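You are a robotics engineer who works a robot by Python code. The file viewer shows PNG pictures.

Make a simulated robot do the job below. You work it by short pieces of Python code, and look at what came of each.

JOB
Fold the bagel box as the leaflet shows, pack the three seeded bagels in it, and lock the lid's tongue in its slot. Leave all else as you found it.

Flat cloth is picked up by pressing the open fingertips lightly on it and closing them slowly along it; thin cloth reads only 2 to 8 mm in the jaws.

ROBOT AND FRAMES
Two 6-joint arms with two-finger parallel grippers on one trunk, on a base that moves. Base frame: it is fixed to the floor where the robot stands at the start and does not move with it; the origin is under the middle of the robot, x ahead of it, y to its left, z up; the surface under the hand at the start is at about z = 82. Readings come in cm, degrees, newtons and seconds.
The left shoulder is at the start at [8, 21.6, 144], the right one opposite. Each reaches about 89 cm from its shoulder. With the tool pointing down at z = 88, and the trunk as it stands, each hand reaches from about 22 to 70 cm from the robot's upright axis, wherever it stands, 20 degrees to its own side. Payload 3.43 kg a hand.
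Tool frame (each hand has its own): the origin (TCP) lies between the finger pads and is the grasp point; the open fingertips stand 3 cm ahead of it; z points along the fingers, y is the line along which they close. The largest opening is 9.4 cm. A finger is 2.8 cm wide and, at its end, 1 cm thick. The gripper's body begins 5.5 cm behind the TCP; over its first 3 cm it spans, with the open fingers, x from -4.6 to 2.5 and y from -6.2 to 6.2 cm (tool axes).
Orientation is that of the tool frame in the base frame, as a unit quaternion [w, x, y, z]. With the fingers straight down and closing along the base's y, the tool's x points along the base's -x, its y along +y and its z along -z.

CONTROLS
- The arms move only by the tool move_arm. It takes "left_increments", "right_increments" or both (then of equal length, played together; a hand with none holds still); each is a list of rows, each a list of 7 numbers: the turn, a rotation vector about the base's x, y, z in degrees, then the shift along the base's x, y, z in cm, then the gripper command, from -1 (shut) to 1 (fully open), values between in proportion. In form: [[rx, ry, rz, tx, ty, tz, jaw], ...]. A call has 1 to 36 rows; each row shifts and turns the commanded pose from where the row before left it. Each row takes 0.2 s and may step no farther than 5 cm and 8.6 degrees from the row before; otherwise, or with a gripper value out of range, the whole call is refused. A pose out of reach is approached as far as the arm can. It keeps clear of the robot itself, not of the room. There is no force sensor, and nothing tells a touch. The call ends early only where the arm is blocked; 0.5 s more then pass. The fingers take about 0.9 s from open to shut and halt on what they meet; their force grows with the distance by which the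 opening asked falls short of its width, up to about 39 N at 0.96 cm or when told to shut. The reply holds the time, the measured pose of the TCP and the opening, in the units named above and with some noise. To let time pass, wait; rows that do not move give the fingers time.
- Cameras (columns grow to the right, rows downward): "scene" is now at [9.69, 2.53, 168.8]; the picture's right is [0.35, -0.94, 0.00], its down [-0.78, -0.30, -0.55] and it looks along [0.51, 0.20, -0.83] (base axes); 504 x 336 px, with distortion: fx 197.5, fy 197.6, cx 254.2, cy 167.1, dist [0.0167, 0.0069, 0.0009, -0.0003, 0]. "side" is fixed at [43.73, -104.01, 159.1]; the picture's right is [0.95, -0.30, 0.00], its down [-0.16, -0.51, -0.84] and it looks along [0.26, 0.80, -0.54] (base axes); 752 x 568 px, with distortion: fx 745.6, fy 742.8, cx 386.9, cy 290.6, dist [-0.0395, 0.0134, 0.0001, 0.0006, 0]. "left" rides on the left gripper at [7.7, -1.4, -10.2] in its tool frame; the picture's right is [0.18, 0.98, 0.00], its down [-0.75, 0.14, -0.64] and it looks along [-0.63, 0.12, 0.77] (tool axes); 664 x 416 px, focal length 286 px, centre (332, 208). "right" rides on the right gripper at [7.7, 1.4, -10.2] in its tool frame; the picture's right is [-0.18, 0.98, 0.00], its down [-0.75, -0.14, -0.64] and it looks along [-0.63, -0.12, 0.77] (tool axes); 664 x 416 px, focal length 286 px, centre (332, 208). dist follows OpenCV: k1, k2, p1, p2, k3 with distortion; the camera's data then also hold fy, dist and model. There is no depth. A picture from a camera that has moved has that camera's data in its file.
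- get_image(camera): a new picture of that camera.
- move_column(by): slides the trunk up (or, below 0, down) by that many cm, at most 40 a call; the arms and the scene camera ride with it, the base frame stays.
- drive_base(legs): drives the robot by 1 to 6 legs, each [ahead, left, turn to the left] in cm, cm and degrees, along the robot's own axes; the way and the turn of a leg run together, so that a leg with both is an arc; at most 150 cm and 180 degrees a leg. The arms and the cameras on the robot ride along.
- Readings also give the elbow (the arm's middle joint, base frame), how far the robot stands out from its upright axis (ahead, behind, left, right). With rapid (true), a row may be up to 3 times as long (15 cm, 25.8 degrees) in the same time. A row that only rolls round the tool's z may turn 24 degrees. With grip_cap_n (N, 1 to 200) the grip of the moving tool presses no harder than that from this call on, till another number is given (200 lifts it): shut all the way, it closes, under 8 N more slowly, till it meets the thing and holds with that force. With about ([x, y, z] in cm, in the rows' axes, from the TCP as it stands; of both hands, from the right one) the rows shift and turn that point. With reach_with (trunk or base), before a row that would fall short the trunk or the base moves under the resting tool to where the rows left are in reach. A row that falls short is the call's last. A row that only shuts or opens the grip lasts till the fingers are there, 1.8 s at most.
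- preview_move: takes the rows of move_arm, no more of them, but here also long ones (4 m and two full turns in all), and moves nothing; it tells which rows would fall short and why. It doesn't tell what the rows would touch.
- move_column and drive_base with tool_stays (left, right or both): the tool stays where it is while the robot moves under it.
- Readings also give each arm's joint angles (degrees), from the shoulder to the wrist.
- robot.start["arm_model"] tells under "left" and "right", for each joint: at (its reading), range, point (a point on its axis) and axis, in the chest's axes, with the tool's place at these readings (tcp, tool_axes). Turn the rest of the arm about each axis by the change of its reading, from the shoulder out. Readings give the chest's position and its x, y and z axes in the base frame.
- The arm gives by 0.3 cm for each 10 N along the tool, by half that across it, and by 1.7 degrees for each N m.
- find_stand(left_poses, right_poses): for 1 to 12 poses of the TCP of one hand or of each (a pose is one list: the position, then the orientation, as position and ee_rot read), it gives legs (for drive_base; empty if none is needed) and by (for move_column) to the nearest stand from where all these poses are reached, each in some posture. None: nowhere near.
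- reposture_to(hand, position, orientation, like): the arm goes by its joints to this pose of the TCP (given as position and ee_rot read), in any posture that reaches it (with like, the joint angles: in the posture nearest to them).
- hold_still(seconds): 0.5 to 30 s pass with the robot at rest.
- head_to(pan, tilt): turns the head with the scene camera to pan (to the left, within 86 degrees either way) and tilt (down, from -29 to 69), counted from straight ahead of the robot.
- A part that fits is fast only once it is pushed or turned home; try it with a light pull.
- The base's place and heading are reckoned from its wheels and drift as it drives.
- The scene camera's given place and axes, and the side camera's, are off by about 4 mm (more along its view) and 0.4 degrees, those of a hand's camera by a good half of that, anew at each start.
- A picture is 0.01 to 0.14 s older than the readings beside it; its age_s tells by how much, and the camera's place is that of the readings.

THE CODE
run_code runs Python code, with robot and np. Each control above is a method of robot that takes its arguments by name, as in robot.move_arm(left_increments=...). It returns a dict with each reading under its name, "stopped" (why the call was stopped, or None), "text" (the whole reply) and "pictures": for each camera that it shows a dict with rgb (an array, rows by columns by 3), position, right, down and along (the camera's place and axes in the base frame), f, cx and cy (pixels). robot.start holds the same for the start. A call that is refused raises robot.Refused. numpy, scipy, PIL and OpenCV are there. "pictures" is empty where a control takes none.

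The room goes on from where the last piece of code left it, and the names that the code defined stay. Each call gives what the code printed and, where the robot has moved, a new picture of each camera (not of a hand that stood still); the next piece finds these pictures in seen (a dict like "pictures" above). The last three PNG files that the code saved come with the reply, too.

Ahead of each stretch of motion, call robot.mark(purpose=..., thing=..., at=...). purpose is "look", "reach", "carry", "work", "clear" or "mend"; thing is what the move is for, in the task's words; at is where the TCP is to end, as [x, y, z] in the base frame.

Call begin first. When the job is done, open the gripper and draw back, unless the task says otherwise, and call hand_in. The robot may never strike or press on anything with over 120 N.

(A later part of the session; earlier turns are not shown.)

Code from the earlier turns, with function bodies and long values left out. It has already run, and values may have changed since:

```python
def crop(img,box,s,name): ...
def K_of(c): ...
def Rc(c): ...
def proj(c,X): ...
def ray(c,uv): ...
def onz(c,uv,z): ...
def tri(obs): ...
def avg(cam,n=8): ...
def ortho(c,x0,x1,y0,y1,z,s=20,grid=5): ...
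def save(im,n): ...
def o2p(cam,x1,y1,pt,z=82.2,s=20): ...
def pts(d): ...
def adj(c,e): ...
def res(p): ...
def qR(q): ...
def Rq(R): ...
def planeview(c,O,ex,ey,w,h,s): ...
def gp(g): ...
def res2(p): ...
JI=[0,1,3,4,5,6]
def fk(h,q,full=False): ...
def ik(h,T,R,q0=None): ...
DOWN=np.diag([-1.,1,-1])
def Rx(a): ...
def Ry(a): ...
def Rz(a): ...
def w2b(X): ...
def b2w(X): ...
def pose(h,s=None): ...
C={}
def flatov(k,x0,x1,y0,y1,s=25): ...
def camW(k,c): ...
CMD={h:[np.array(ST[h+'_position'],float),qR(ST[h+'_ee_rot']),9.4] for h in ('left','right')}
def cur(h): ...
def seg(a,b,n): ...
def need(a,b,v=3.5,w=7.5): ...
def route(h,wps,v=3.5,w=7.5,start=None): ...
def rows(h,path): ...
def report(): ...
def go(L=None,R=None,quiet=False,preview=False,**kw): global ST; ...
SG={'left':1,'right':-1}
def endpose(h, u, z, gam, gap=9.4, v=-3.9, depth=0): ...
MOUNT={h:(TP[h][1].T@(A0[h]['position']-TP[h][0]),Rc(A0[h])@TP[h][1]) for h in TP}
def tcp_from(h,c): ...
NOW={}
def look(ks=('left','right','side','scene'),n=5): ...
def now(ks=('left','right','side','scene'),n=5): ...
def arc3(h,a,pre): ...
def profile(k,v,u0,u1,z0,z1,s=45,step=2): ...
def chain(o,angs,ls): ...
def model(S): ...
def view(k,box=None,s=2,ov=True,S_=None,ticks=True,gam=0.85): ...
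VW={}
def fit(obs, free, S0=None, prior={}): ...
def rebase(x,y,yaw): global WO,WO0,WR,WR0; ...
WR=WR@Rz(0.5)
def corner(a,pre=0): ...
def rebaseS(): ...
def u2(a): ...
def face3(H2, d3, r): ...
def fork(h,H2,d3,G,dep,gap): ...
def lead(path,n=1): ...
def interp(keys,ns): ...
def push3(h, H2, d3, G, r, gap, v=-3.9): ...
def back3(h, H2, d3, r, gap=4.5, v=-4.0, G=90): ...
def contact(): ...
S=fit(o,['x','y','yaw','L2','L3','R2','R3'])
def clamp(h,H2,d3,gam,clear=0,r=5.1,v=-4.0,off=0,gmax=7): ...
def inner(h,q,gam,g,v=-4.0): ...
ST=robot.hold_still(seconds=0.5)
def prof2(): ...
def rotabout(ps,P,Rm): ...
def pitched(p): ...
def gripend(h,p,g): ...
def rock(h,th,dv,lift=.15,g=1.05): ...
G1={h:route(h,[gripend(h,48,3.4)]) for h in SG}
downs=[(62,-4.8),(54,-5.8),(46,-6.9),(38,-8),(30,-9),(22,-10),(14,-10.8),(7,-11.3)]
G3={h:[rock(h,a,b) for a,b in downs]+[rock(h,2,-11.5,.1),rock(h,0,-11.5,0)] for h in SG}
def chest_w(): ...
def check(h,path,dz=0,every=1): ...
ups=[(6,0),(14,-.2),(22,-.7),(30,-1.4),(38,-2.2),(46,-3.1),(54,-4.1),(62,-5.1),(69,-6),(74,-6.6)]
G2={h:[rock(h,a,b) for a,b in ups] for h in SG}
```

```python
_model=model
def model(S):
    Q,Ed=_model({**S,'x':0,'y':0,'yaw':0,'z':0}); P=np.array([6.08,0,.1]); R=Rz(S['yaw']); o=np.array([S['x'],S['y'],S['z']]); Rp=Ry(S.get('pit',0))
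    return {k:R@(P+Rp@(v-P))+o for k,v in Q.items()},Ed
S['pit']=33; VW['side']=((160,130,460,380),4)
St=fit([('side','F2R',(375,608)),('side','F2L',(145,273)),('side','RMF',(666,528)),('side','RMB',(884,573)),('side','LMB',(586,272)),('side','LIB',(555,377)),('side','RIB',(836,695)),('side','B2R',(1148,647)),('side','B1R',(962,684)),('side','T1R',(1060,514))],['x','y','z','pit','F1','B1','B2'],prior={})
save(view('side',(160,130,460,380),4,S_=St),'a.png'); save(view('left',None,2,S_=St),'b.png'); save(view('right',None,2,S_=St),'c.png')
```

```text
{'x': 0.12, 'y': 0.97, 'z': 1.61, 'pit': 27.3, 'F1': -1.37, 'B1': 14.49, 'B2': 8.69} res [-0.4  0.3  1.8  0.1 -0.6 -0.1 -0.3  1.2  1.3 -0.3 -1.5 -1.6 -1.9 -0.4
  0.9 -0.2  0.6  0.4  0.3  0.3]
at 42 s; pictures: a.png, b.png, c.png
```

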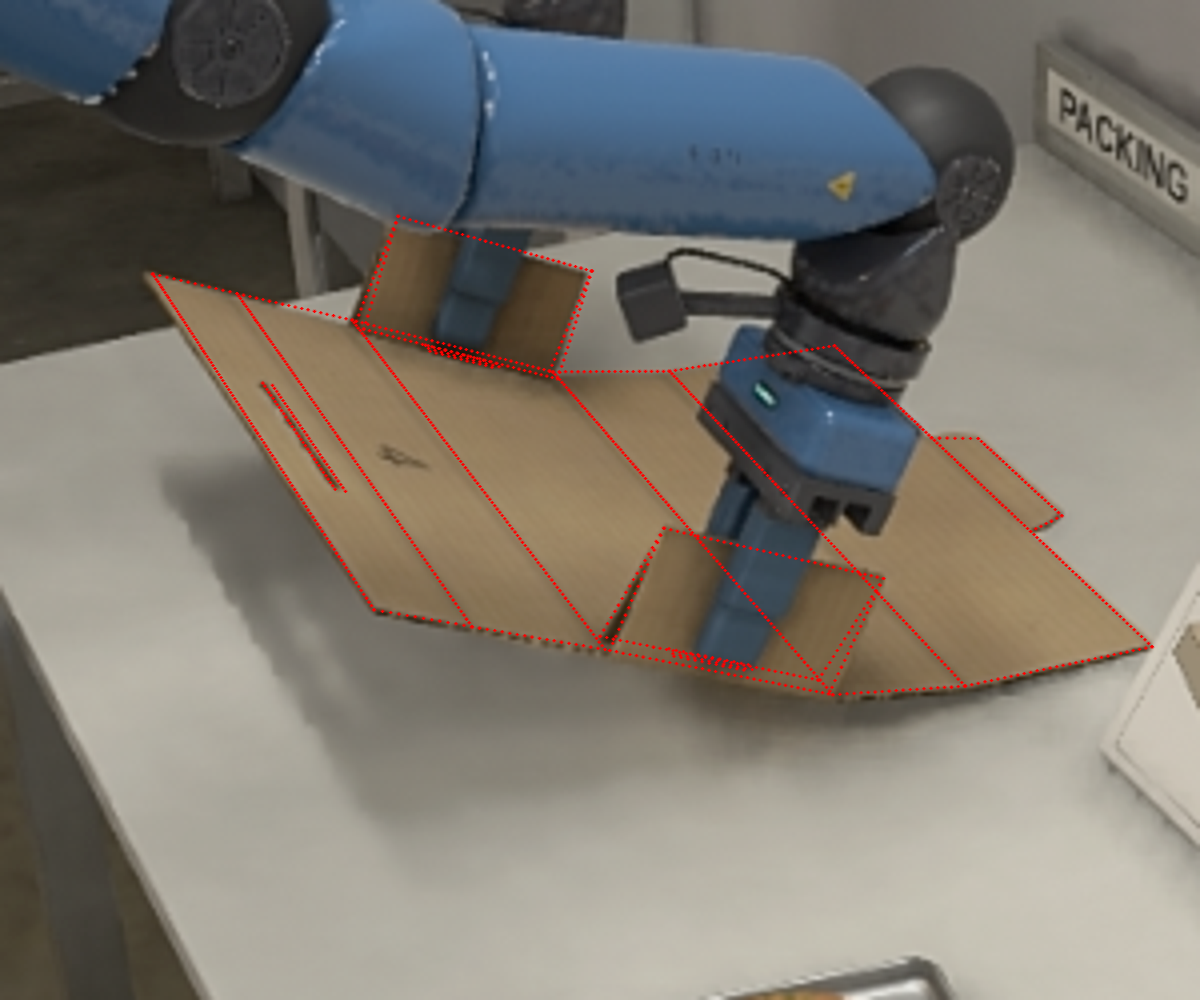

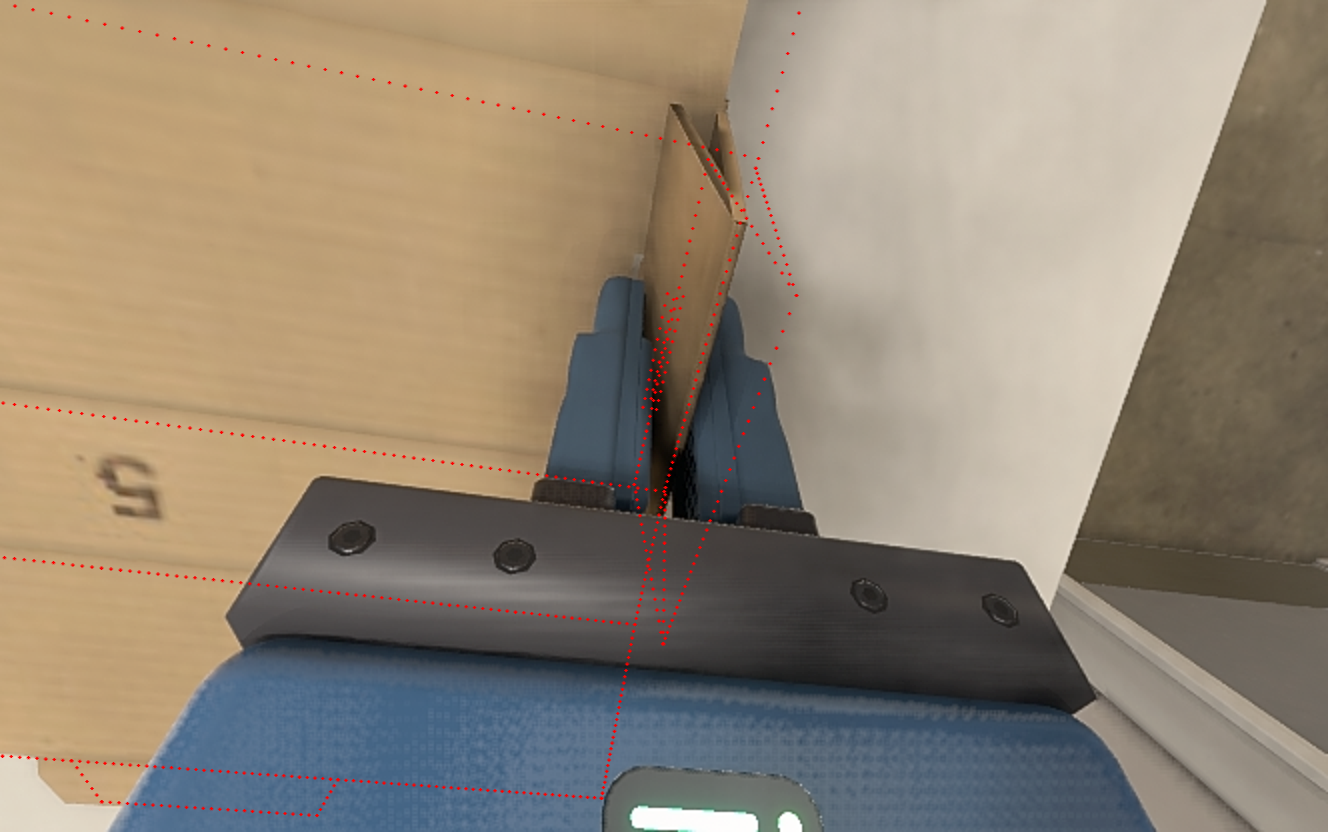

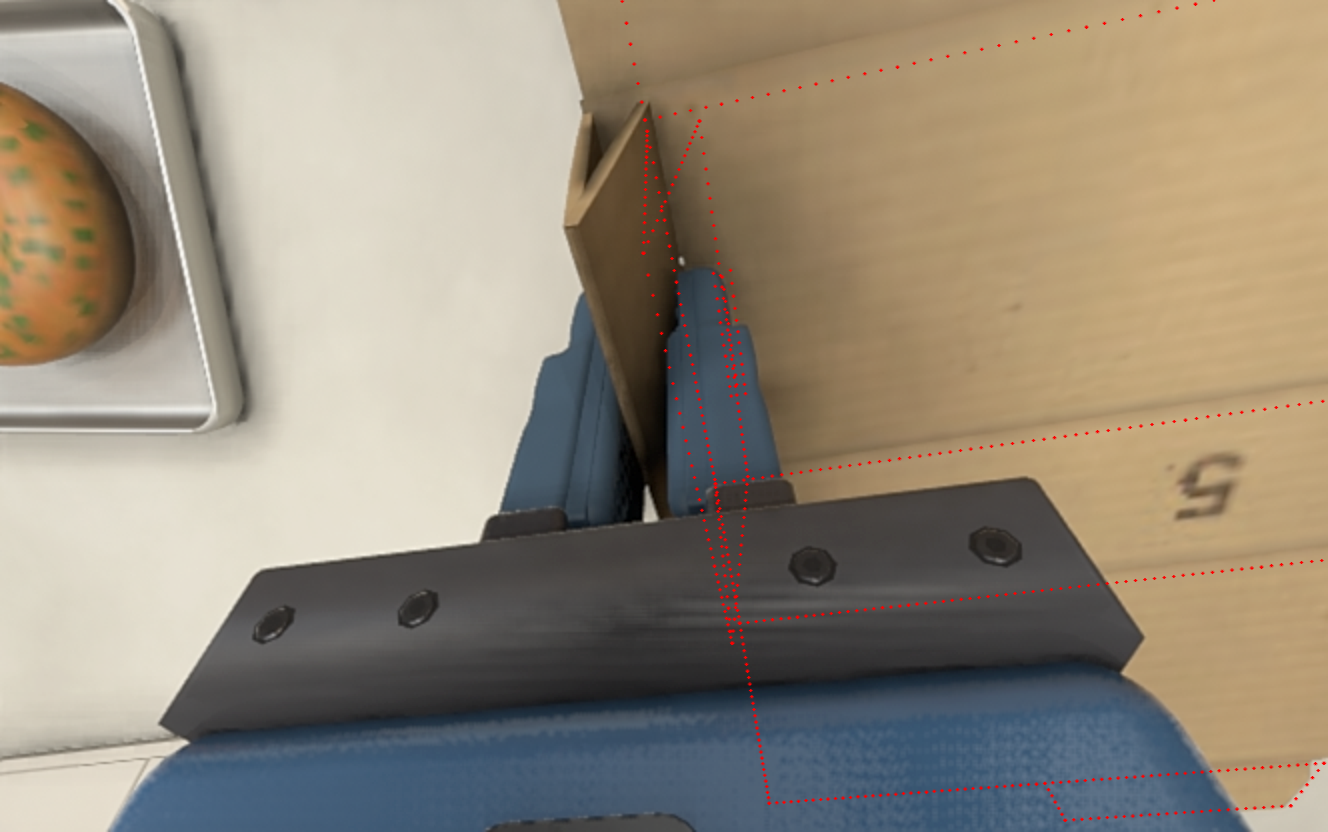

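```python
o=[('side','F2R',(375,608)),('side','F2L',(145,273)),('side','RMF',(666,528)),('side','RMB',(884,573)),('side','LMB',(586,272)),('side','LIB',(555,377)),('side','RIB',(836,695)),('side','B2R',(1148,647)),('side','B1R',(962,684)),('side','T1R',(1060,514)),
('left','LMF',(741,220)),('left','LOF',(677,104)),('left','F0L-F1L',(744,2)),('left','B0L-B0R',(10,385)),('left','B0L-B0R',(540,450)),('left','B1L-B1R',(10,545)),('left','T0R',(38,760)),
('right','RMF',(573,225)),('right','ROF',(641,103)),('right','F0R-F1R',(560,2)),('right','B0L-B0R',(1320,386)),('right','B0L-B0R',(790,452)),('right','B1L-B1R',(1320,548)),('right','T0L',(1314,762))]
St=fit(o,['x','y','z','yaw','pit','F1','B1','B2'],S0=St)
Q,_=model(St); print({k:Q[k].round(2) for k in ('B0L','B1L','B2L','T1L','F2L')})
for h in SG:
    x,R,_=cur(h); tip=x+3*R[:,2]; P=np.array([6.08,0,.1]); print(h,(P+Ry(-St['pit'])@(tip-[St['x'],St['y'],St['z']]-P)).round(2))
```

```text
{'x': -0.61, 'y': -0.05, 'z': 1.72, 'yaw': 0.65, 'pit': 27.17, 'F1': 2.56, 'B1': 16.53, 'B2': 7.39} res [ 0.3  0.2 -0.1 -0.3 -1.3  3.  -0.7  3.8 -1.2  1.7 -4.   0.6 -2.3  2.4
  1.  -0.   0.6  1.7 -0.4  0.2  2.9  0.5 -3.2  1.1 -0.6 -0.   1.2  1.3
  0.6 -1.1 -4.8  0.6  2.7 -0.2 -2.3 -2.   3.4  0.2  2.  -0.7]
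{'B0L': array([ 5.32, 17.77,  1.91]), 'B1L': array([12.18, 17.84,  0.62]), 'B2L': array([22.34, 17.96,  0.05]), 'T1L': array([24.85,  4.87, -0.09]), 'F2L': array([-15.07,  17.54,  12.93])}
left [-0.89 17.25  1.69]
right [ -0.89 -17.23   1.69]
at 42 s; pictures: none, as the robot has not moved
```

```python
H0=np.array([5.4,0,1.85]); REL={h:(Ry(-27.2)@(cur(h)[0]-H0),Ry(-27.2)@cur(h)[1]) for h in SG}
def held(h,th,hv,hz=.25,g=.55): return (np.array([hv,0,hz])+Ry(th)@REL[h][0],Ry(th)@REL[h][1],g)
for th in (50,53,56):
  for hv in (-4,-6,-8,-10):
    o_,Rch=chest_w(); out=[]
    for h in SG:
        x,R,g=held(h,th,hv); q,e=ik(h,Rch.T@(x-o_),Rch.T@R,np.array([0,45,30,0,-100,0.])); out.append((q.round()[[1,2,4]],round(e,2)))
    print(th,hv,out)
```

```text
50 -4 [(array([  51.,   12., -107.]), np.float64(2.27)), (array([  50.,   12., -108.]), np.float64(1.91))]
50 -6 [(array([  50.,   12., -108.]), np.float64(1.11)), (array([  49.,   12., -109.]), np.float64(0.74))]
50 -8 [(array([  46.,   17., -112.]), np.float64(0.0)), (array([  43.,   22., -115.]), np.float64(0.23))]
50 -10 [(array([  43.,   22., -115.]), np.float64(1.03)), (array([  43.,   21., -115.]), np.float64(1.43))]
53 -4 [(array([  51.,   12., -108.]), np.float64(3.25)), (array([  50.,   12., -109.]), np.float64(2.89))]
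53 -6 [(array([  50.,   12., -110.]), np.float64(2.09)), (array([  49.,   12., -110.]), np.float64(1.72))]
53 -8 [(array([  49.,   12., -111.]), np.float64(0.93)), (array([  48.,   12., -111.]), np.float64(0.56))]
53 -10 [(array([  45.,   19., -115.]), np.float64(0.14)), (array([  45.,   18., -115.]), np.float64(0.53))]
56 -4 [(array([  51.,   12., -109.]), np.float64(4.24)), (array([  51.,   12., -110.]), np.float64(3.88))]
56 -6 [(array([  50.,   12., -111.]), np.float64(3.07)), (array([  49.,   12., -111.]), np.float64(2.7))]
56 -8 [(array([  49.,   12., -112.]), np.float64(1.91)), (array([  48.,   12., -112.]), np.float64(1.54))]
56 -10 [(array([  48.,   12., -113.]), np.float64(0.77)), (array([  47.,   12., -114.]), np.float64(0.4))]
at 42 s; pictures: none, as the robot has not moved
```

```python
ks=[(27.2,5.4,1.85),(30,3.5,1.3),(34,.8,.75),(38,-1.9,.4),(42,-4.2,.25),(45.5,-5.9,.25),(48,-6.7,.25)]
G2={h:[held(h,*k) for k in ks] for h in SG}
check('left',G2['left'],every=9); check('right',G2['right'],every=9); go(G2['left'],G2['right'],preview=True)
robot.mark(purpose='work',thing='back wall crease of the box',at=list(w2b(G2['left'][-1][0])))
go(G2['left'],G2['right']); now()
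St.update(x=-6.7-6.08,z=.15,pit=48,B1=48,B2=0,F1=0,yaw=0)
save(view('side',(120,130,420,380),4,S_=St),'a.png'); save(view('left',None,2,S_=St),'b.png')
```

```text
0 [ 1.3 17.2  9.1] [ -6.  54.  12.   2. -92.   5.] 0.11 cam z 21.7
3 [-4.6 17.2  8.3] [ -6.  56.   2.   3. -95.   5.] 0.18 cam z 21.1
4 [-6.3 17.2  8.3] [ -6.  55.   2.   4. -98.   5.] 0.2 cam z 21.1
5 [-7.5 17.2  8.4] [  -6.   54.    2.    4. -101.    5.] 0.07 cam z 21.2
6 [-7.9 17.2  8.5] [  -6.   49.   12.    5. -108.    5.] 0.07 cam z 21.1
0 [  1.3 -17.3   9.1] [ -2.  48.  25.   1. -99.   3.] 0.0 cam z 21.7
5 [ -7.5 -17.3   8.4] [  -2.   41.   30.    2. -115.    3.] 0.12 cam z 21.1
6 [ -7.9 -17.3   8.5] [  -2.   43.   25.    2. -115.    3.] 0.0 cam z 21.1
every row is in reach
t 44.7 chest [10.78, 12.66, 144.01]
left at [-8.05 17.12  8.42] err [-0.11 -0.08 -0.07] rot err [-0.3 -0.6  0.8] gap 1.18 / 0.55 q [-6.2, 52.0, 0.0, 6.0, 5.1, -104.0, 5.6]
right at [ -7.86 -17.4    8.53] err [ 0.08 -0.12  0.04] rot err [ 0.7 -0.6 -0.5] gap 1.27 / 0.55 q [-2.0, 41.8, 0.0, 27.6, 3.0, -115.5, 3.0]
left tcp [-7.96 17.19  8.34] err [-0.02 -0.01 -0.15] rot [-0.28 -0.6   0.76] tip+y [-10.13  17.74   6.26] tip-y [-10.12  16.56   6.27]
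right tcp [ -7.81 -17.2    8.38] err [ 0.12  0.08 -0.1 ] rot [ 0.62 -0.62 -0.63] tip+y [ -9.97 -16.52   6.31] tip-y [ -9.99 -17.79   6.3 ]
at 45 s; pictures: scene, right, left, side, a.png, b.png
```

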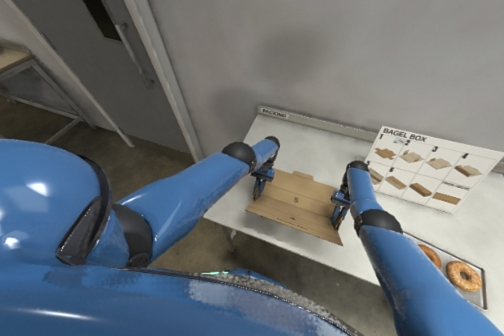

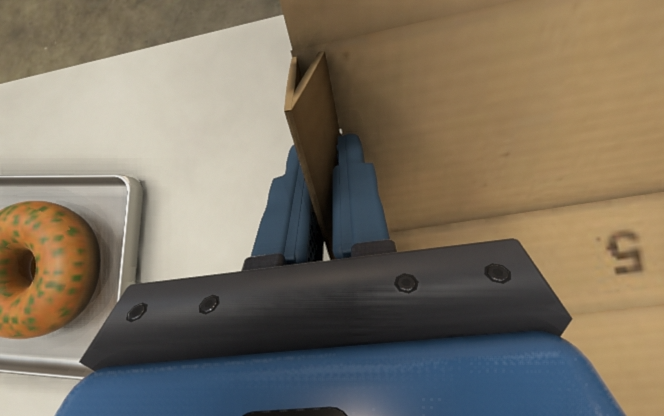

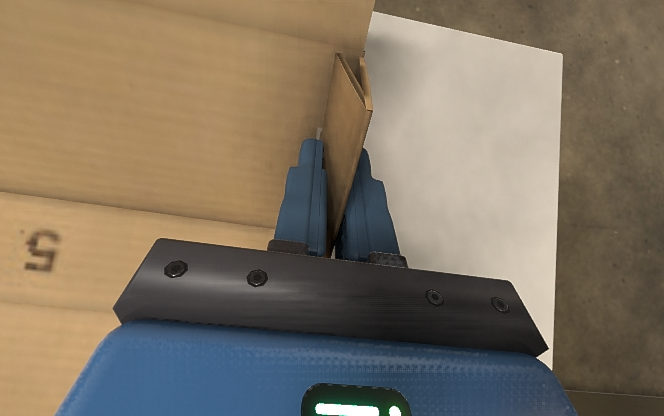

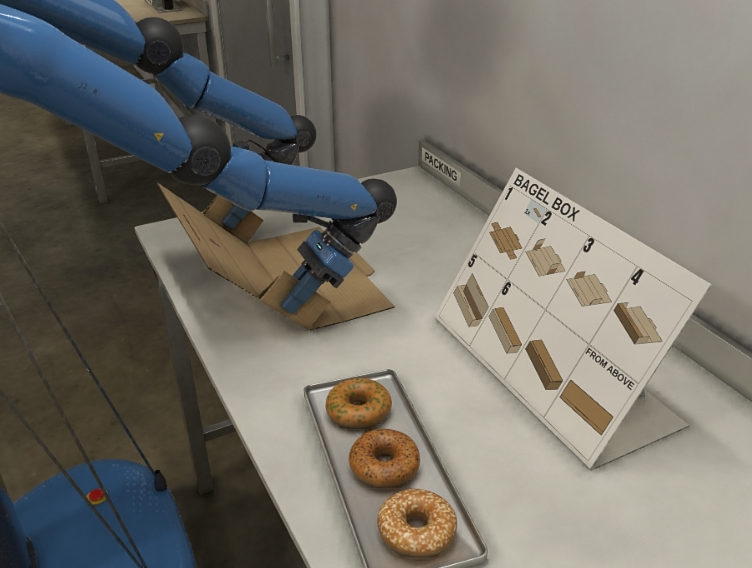

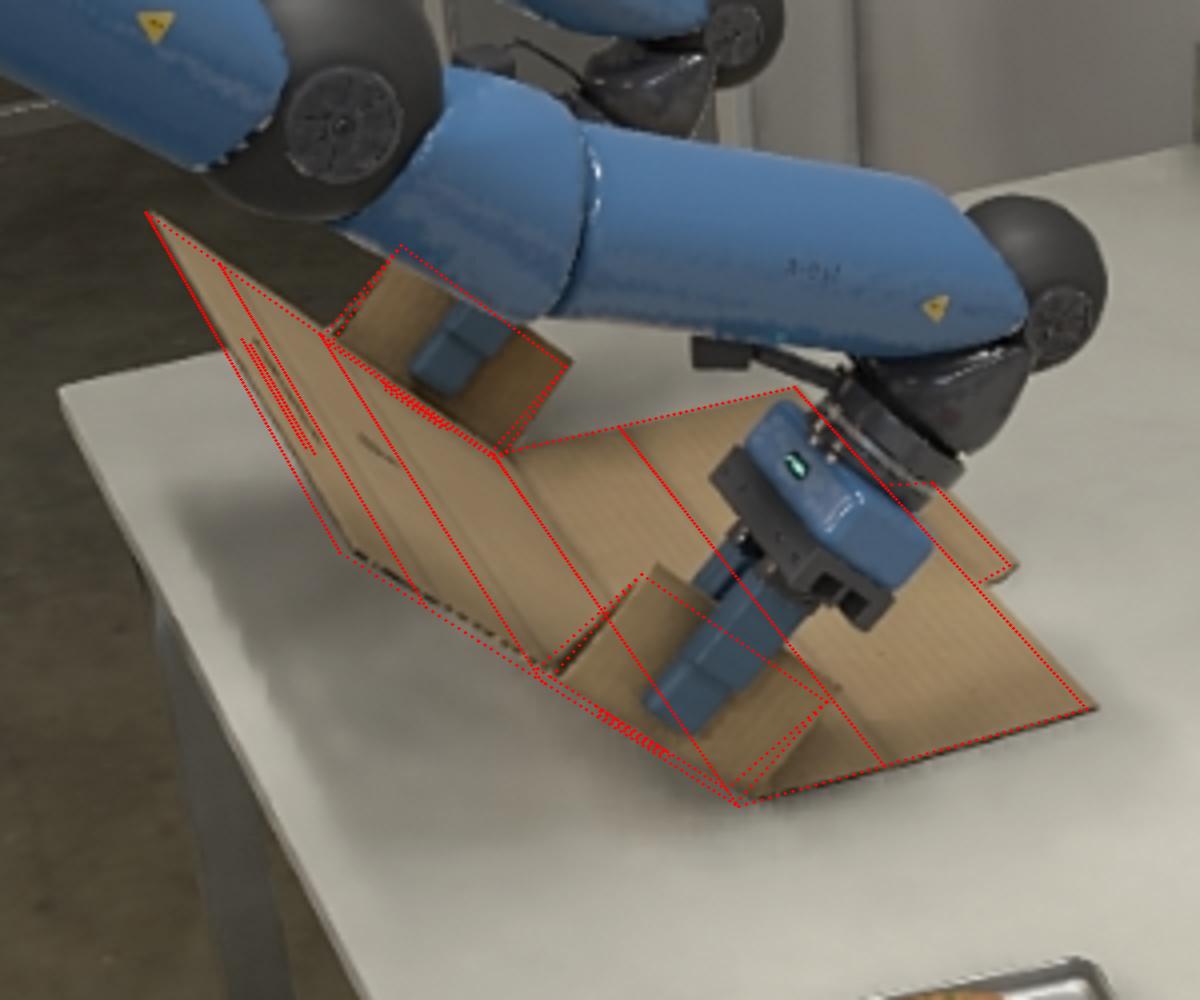

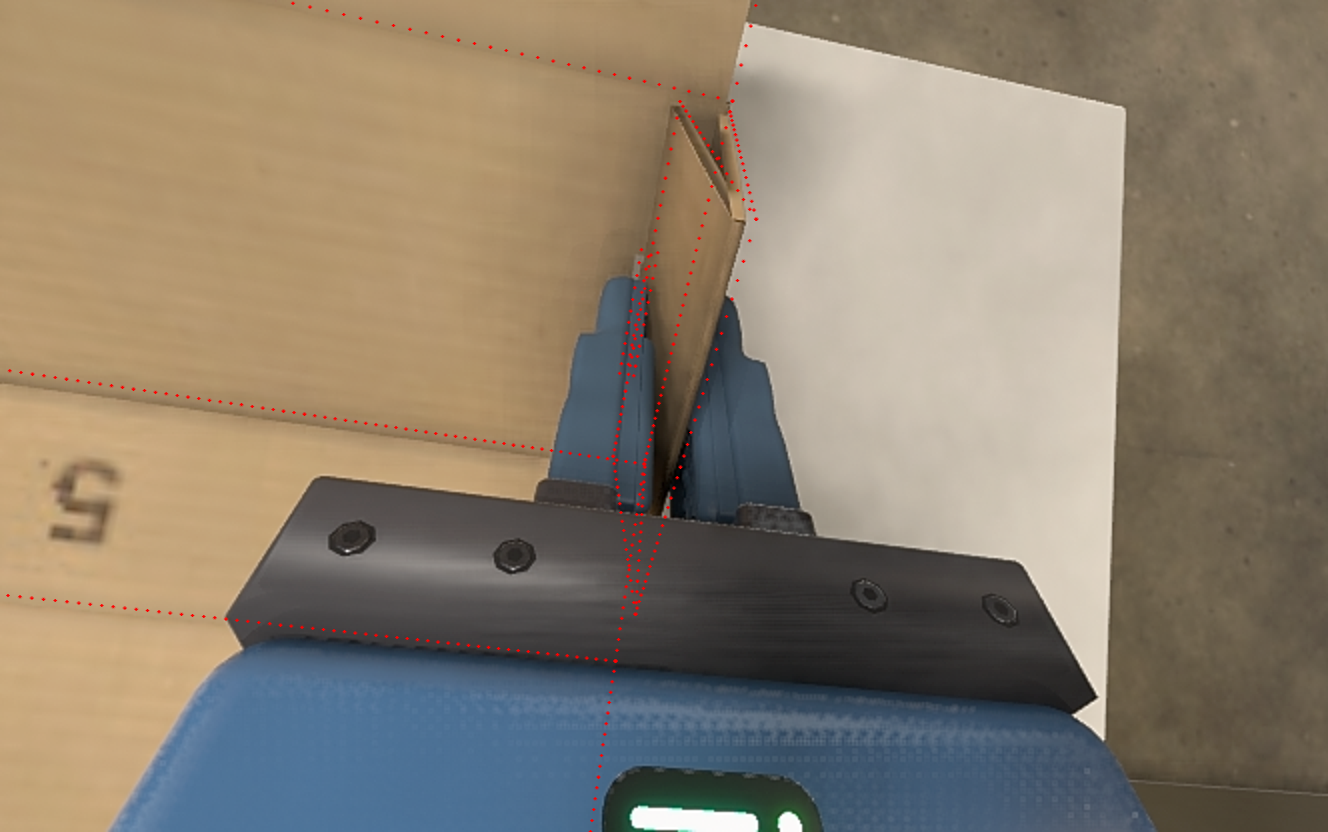

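```python
ks=[(44,-6.4,.25),(37,-5.9,.25),(29,-5.5,.25),(21,-5.3,.25),(13,-5.3,.25),(6,-5.3,.2),(1.5,-5.3,.15),(0,-5.3,.12)]
G3={h:[held(h,*k) for k in ks]+[held(h,0,-5.3,.12,3.6)] for h in SG}
go(G3['left'],G3['right'],preview=True)
robot.mark(purpose='carry',thing='bagel box',at=list(w2b(G3['left'][-1][0])))
go(G3['left'],G3['right']); now()
S.update(x=-11.3,y=0,z=0,pit=0,B1=14,B2=0,F1=0,yaw=0)
save(view('side',(120,150,420,400),4),'a.png'); save(view('left',None,2),'b.png'); save(view('right',None,2),'c.png')
```

```text
left hand would fall short: row 2, 3, 4, 5, 6, 7 (row 2: joint 3 at its end (1 is at the shoulder); short by 0.6 cm and 7.0 degrees; another posture of the arm reaches the last pose; with reach_with the robot looks for a place from which the rows are in reach)
right hand would fall short: row 1, 2, 3, 4, 5, 6, 7 (row 1: joint 5 at its end (1 is at the shoulder); short by 0.3 cm and 4.0 degrees; another posture of the arm reaches the last pose; with reach_with the robot looks for a place from which the rows are in reach)
t 45.3 chest [10.66, 12.61, 143.88]
left at [-8.04 17.23  8.28] err [4.21 0.03 3.57] rot err [-0.6 46.4  0.5] gap 1.18 / 3.6 q [-6.3, 54.4, 0.0, 1.0, 5.0, -100.4, 5.1]
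right at [ -8.01 -17.3    8.52] err [ 4.24 -0.02  3.81] rot err [ 0.8 46.9 -0.2] gap 1.27 / 3.6 q [-2.0, 41.1, 0.0, 28.9, 3.0, -115.7, 3.0]
left tcp [-8.09 17.21  8.21] err [4.16 0.01 3.5 ] rot [-0.65 46.51  0.41] tip+y [-10.23  17.76   6.1 ] tip-y [-10.21  16.58   6.11]
right tcp [ -7.98 -17.26   8.3 ] err [4.27 0.02 3.59] rot [ 0.88 46.95 -0.31] tip+y [-10.12 -16.58   6.21] tip-y [-10.14 -17.85   6.2 ]
at 45 s; pictures: scene, side, a.png, b.png, c.png
```

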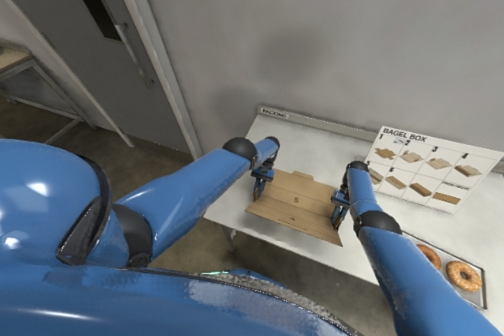

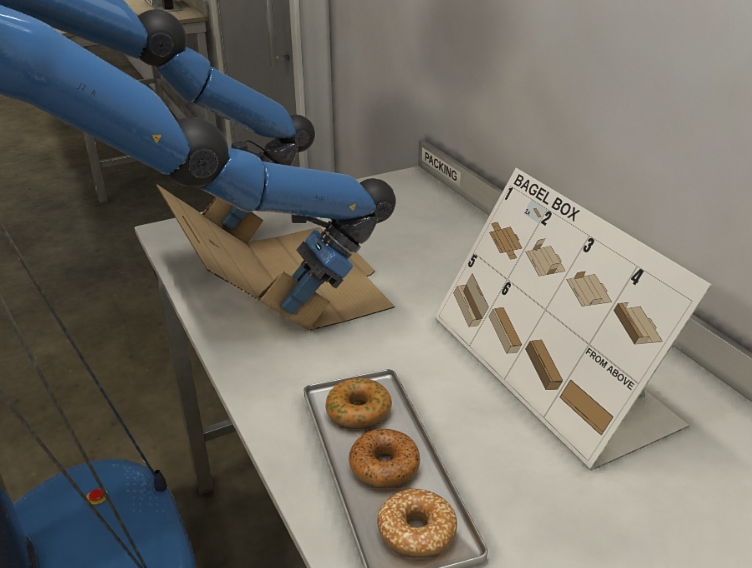

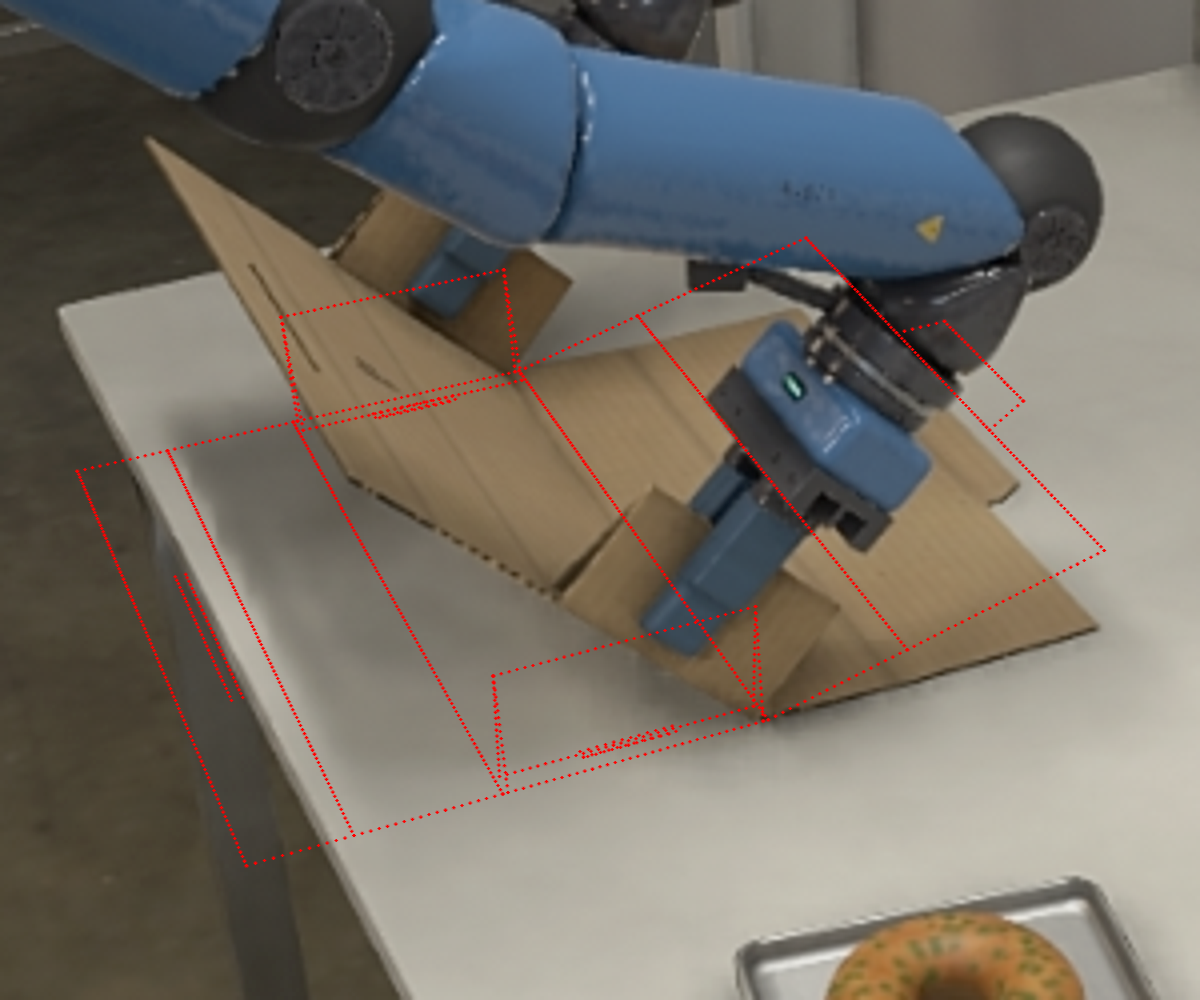

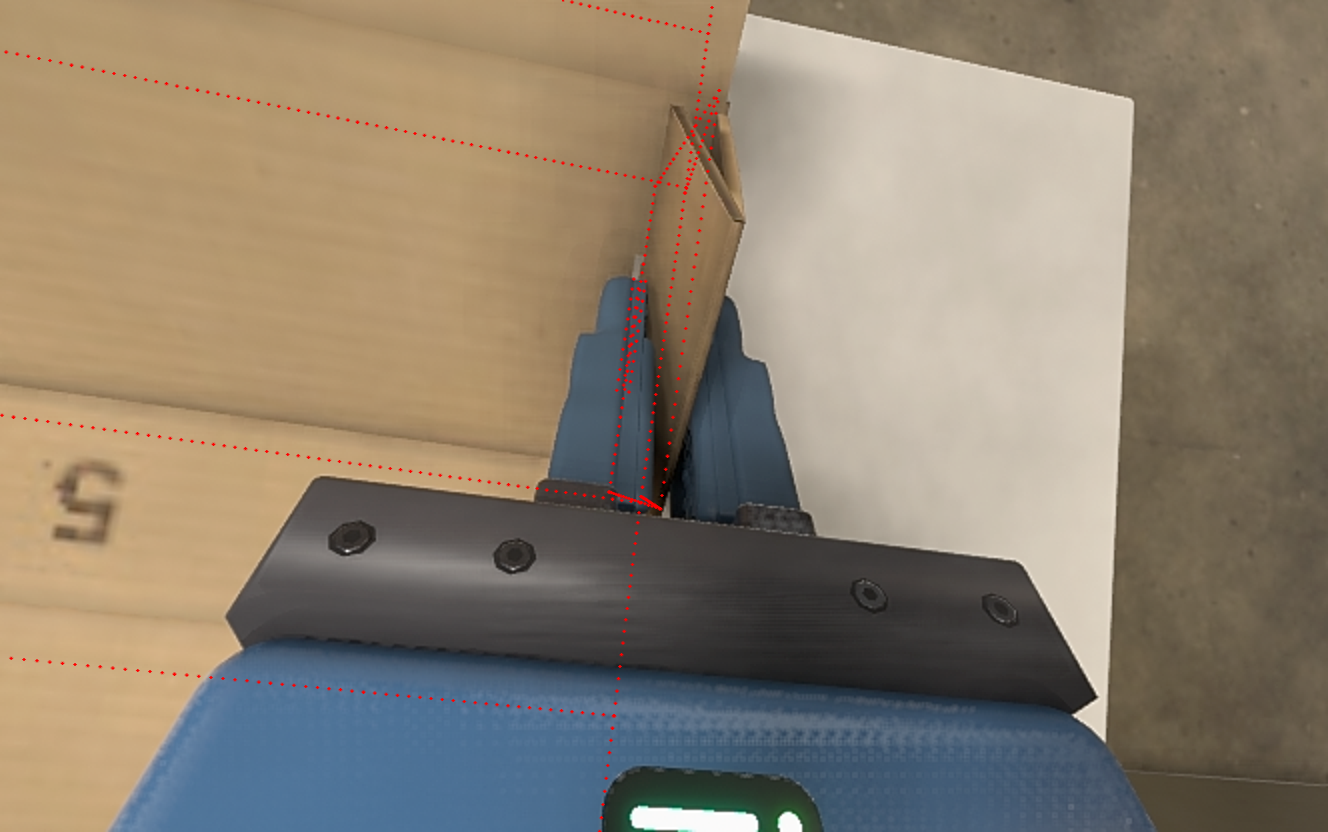

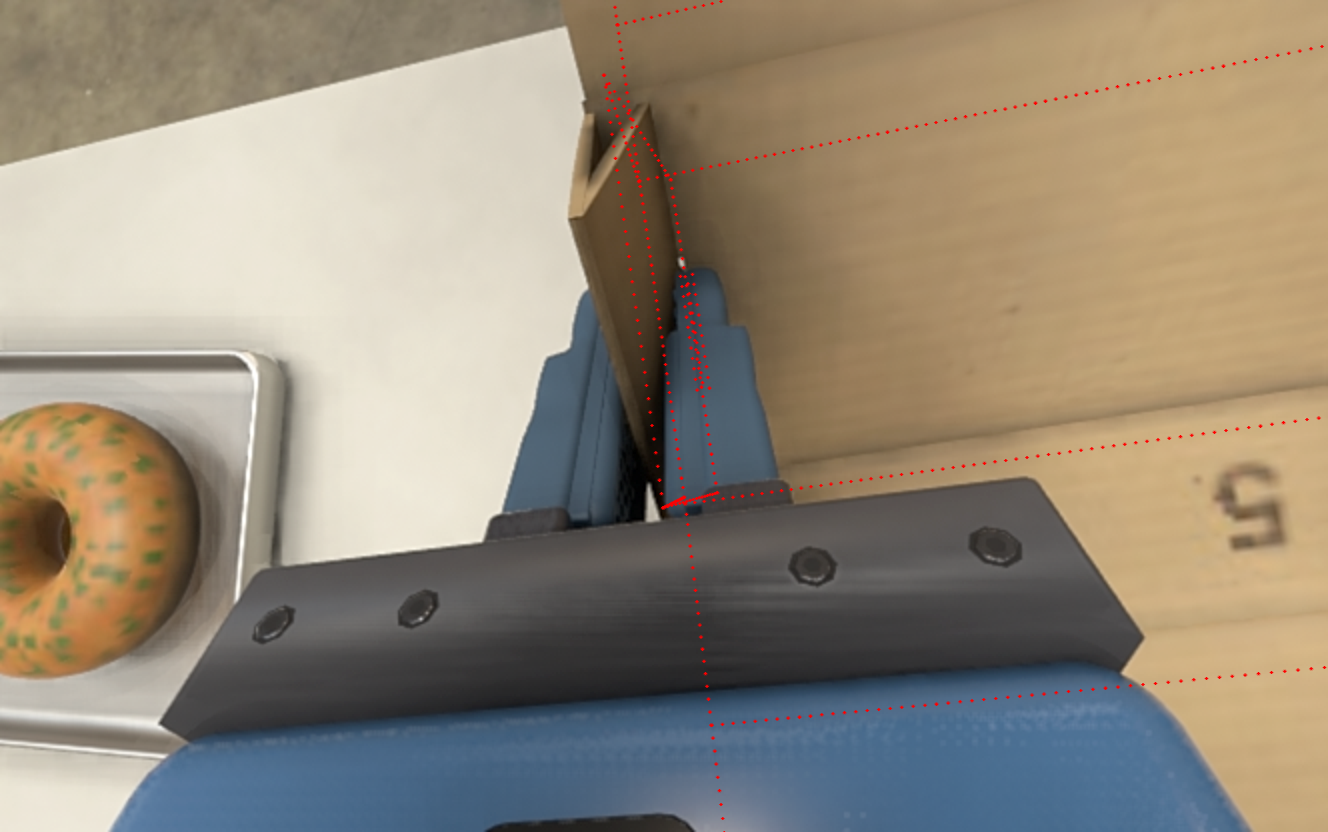

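```python
print(ST['text'])
def resync(h,g):
    x,R=NOW[h]; x2,R2=pose(h); CMD[h]=[w2b((x+x2)/2),WR@R,g]
for h in SG:
    print(h,held(h,48,-6.7)[0].round(2),held(h,44,-6.4)[0].round(2),NOW[h][0].round(2))
    resync(h,.55)
def pv(L=None,R=None,**kw):
    P={h:list(q) for h,q in (('left',L),('right',R)) if q}; n=max(len(q) for q in P.values())
    for h in P: P[h]+=[P[h][-1]]*(n-len(P[h]))
    return robot.preview_move(**{h+'_increments':rows(h,P[h][:36])[0] for h in P})['text']
for pre in ([(47,-6.0,.25),(45,-5.1,.25)],[(47,-5.7,.25),(45,-4.6,.25)],[(47,-5.2,.25),(45,-4.2,.25)]):
    ks=pre+[(42,pre[-1][1]+.7,.25),(37,-2.6,.25),(30,-2.4,.25),(22,-3.2,.25),(14,-4.4,.25),(6,-5.2,.2),(0,-5.3,.12)]
    print(pre,pv(*[[held(h,*k) for k in ks] for h in SG]))
```

```text
time: 45.3
left_position: [56.39, 35.44, 90.23]
left_ee_rot: [-0.383, -0.072, 0.92, -0.033]
left_finger_gap: 1.18
left_joint angles: [-6.3, 54.4, 0.0, 1.0, 5.0, -100.4, 5.1]
left_elbow: [46.68, 36.64, 125.87]
right_position: [61.48, 1.29, 90.47]
right_ee_rot: [-0.388, -0.066, 0.919, -0.022]
right_finger_gap: 1.27
right_joint angles: [-2.0, 41.1, 0.0, 28.9, 3.0, -115.7, 3.0]
right_elbow: [47.84, -2.22, 119.09]
right hand out of reach, approached as far as the arm can: row 1 (row 1: joint 5 at its end (1 is at the shoulder); short by 0.3 cm and 4.0 degrees)
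left joints allow a turn about the tool's z of: [170.0, -160.0]
right joints allow a turn about the tool's z of: [160.0, -170.0]
trunk travel left (down, up): [-77.1, 6.9]
robot x, y, heading: [10.44, 12.73, 8.9]
stands out: [68.9, 39.3, 37.4, 37.9]
chest position: [10.66, 12.61, 143.88]
chest axes: [[0.9877, 0.1562, -0.0002], [-0.1562, 0.9877, 0.0], [0.0002, 0.0, 1.0]]
head pan, tilt: [20.8, 56.6]
left [-7.94 17.2   8.49] [-8.21 17.2   8.38] [-8.09 17.21  8.21]
right [ -7.94 -17.28   8.49] [ -8.21 -17.28   8.38] [ -7.98 -17.26   8.3 ]
[(47, -6.0, 0.25), (45, -5.1, 0.25)] left hand would fall short: row 1 (row 1: the arm is stretched; short by 0.4 cm and 0.0 degrees; another posture of the arm reaches the last pose; with reach_with the robot looks for a place from which the rows are in reach)
[(47, -5.7, 0.25), (45, -4.6, 0.25)] left hand would fall short: row 1 (row 1: the arm is stretched; short by 0.7 cm and 1.0 degrees; another posture of the arm reaches the last pose; with reach_with the robot looks for a place from which the rows are in reach)
[(47, -5.2, 0.25), (45, -4.2, 0.25)] left hand would fall short: row 1 (row 1: the arm is stretched; short by 1.2 cm and 1.0 degrees; another posture of the arm reaches the last pose; with reach_with the robot looks for a place from which the rows are in reach)
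right hand would fall short: row 1 (row 1: the arm is stretched; short by 0.7 cm and 0.0 degrees; another posture of the arm reaches the last pose; with reach_with the robot looks for a place from which the rows are in reach)
at 45 s; pictures: scene, side
```

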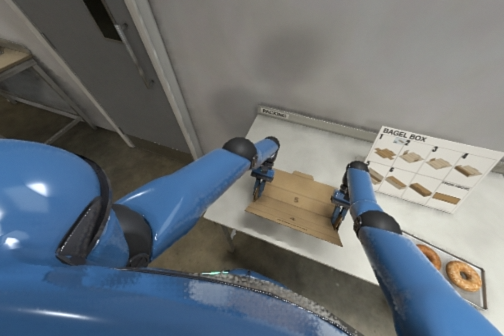

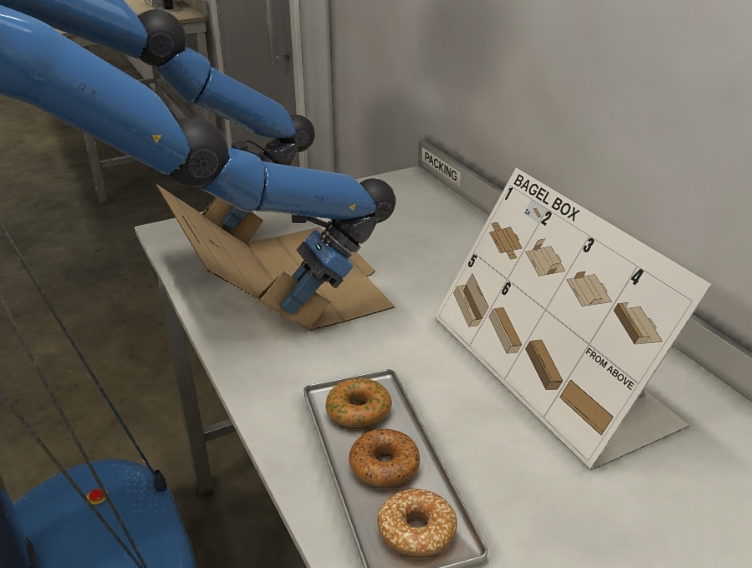

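```python
z=[[0,0,0,0,0,0,float(.55/4.7-1)]]
print(robot.preview_move(left_increments=z,right_increments=z)['text'])
good=[]
for d1 in (-6.5,-6.35,-6.2,-6.1):
  for d2 in (-5.5,-5.25):
    ks=[(47,d1,.25),(45,d2,.25),(42,-4.4,.25),(37,-2.6,.25),(30,-2.4,.25),(22,-3.2,.25),(14,-4.4,.25),(6,-5.2,.2),(0,-5.3,.12)]
    t=pv(*[[held(h,*k) for k in ks] for h in SG]); print(d1,d2,t[:150])
```

```text
every row is in reach
-6.5 -5.5 left hand would fall short: row 4, 5, 6, 7, 8, 9 (row 4: joint 3 at its end (1 is at the shoulder); short by 0.9 cm and 5.0 degrees; another posture o
-6.5 -5.25 every row is in reach
-6.35 -5.5 every row is in reach
-6.35 -5.25 every row is in reach
-6.2 -5.5 every row is in reach
-6.2 -5.25 every row is in reach
-6.1 -5.5 every row is in reach
-6.1 -5.25 every row is in reach
at 45 s; pictures: scene, side
```

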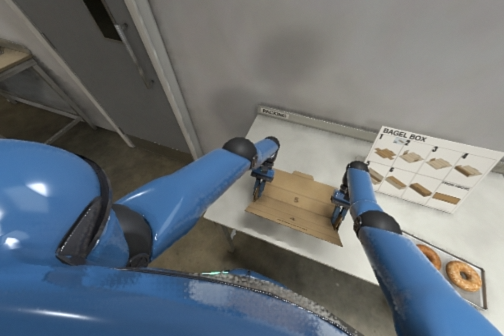

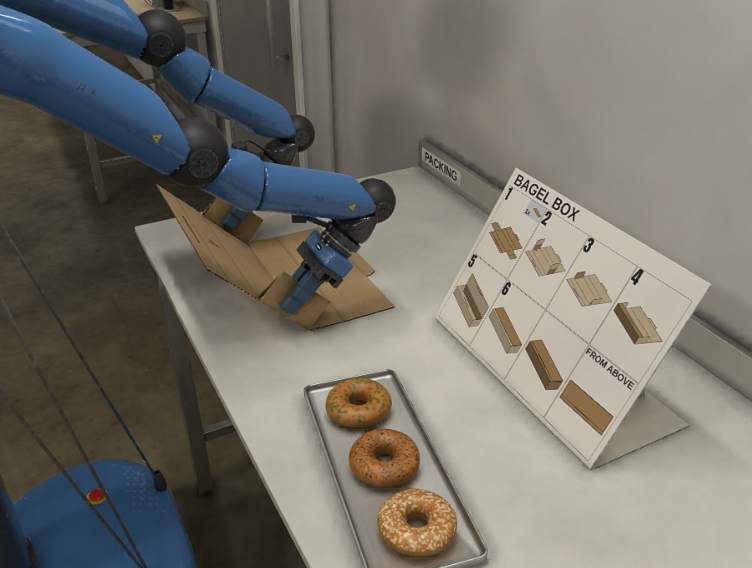

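```python
_go=go
class Short(Exception): pass
def go(L=None,R=None,force=False,**kw):
    t=pv(L,R)
    if 'every row is in reach' not in t and not force: print('NOT RUN:',t); raise Short()
    _go(L,R,**kw)
    if 'out of reach' in ST['text'] or ST['stopped']: print(ST['text']); raise Short()
ks=[(47,-6.2,.25),(45,-5.4,.25),(42,-4.4,.25),(37,-2.8,.25),(30,-2.7,.25),(22,-3.4,.25),(14,-4.5,.3),(7,-5.2,.3),(2,-5.3,.3),(0,-5.3,.2)]
G3={h:[held(h,*k) for k in ks] for h in SG}
robot.mark(purpose='carry',thing='bagel box',at=list(w2b(G3['left'][-1][0])))
go(G3['left'],G3['right']); now()
save(view('side',(120,150,420,400),4),'a.png'); save(view('left',None,2),'b.png'); save(view('right',None,2),'c.png')
```

```text
t 47.8 chest [10.7, 12.6, 143.83]
left at [-12.25  17.18   4.8 ] err [ 0.   -0.02  0.01] rot err [-0.2  0.1  0.3] gap 1.19 / 0.55 q [-9.7, 1.4, 0.0, 94.5, 0.0, -94.8, 9.4]
right at [-12.26 -17.46   4.83] err [-0.01 -0.18  0.04] rot err [0.3 0.5 0.1] gap 1.27 / 0.55 q [-3.7, 0.3, 0.0, 95.7, 0.1, -95.3, 4.1]
left tcp [-12.31  17.2    4.79] err [-0.06  0.    0.  ] rot [-0.09  0.12  0.23] tip+y [-12.25  17.79   1.79] tip-y [-12.25  16.6    1.8 ]
right tcp [-12.21 -17.44   4.68] err [ 0.04 -0.16 -0.11] rot [0.18 0.38 0.07] tip+y [-12.17 -16.79   1.68] tip-y [-12.17 -18.06   1.68]
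at 48 s; pictures: scene, right, left, side, a.png, b.png, c.png
```

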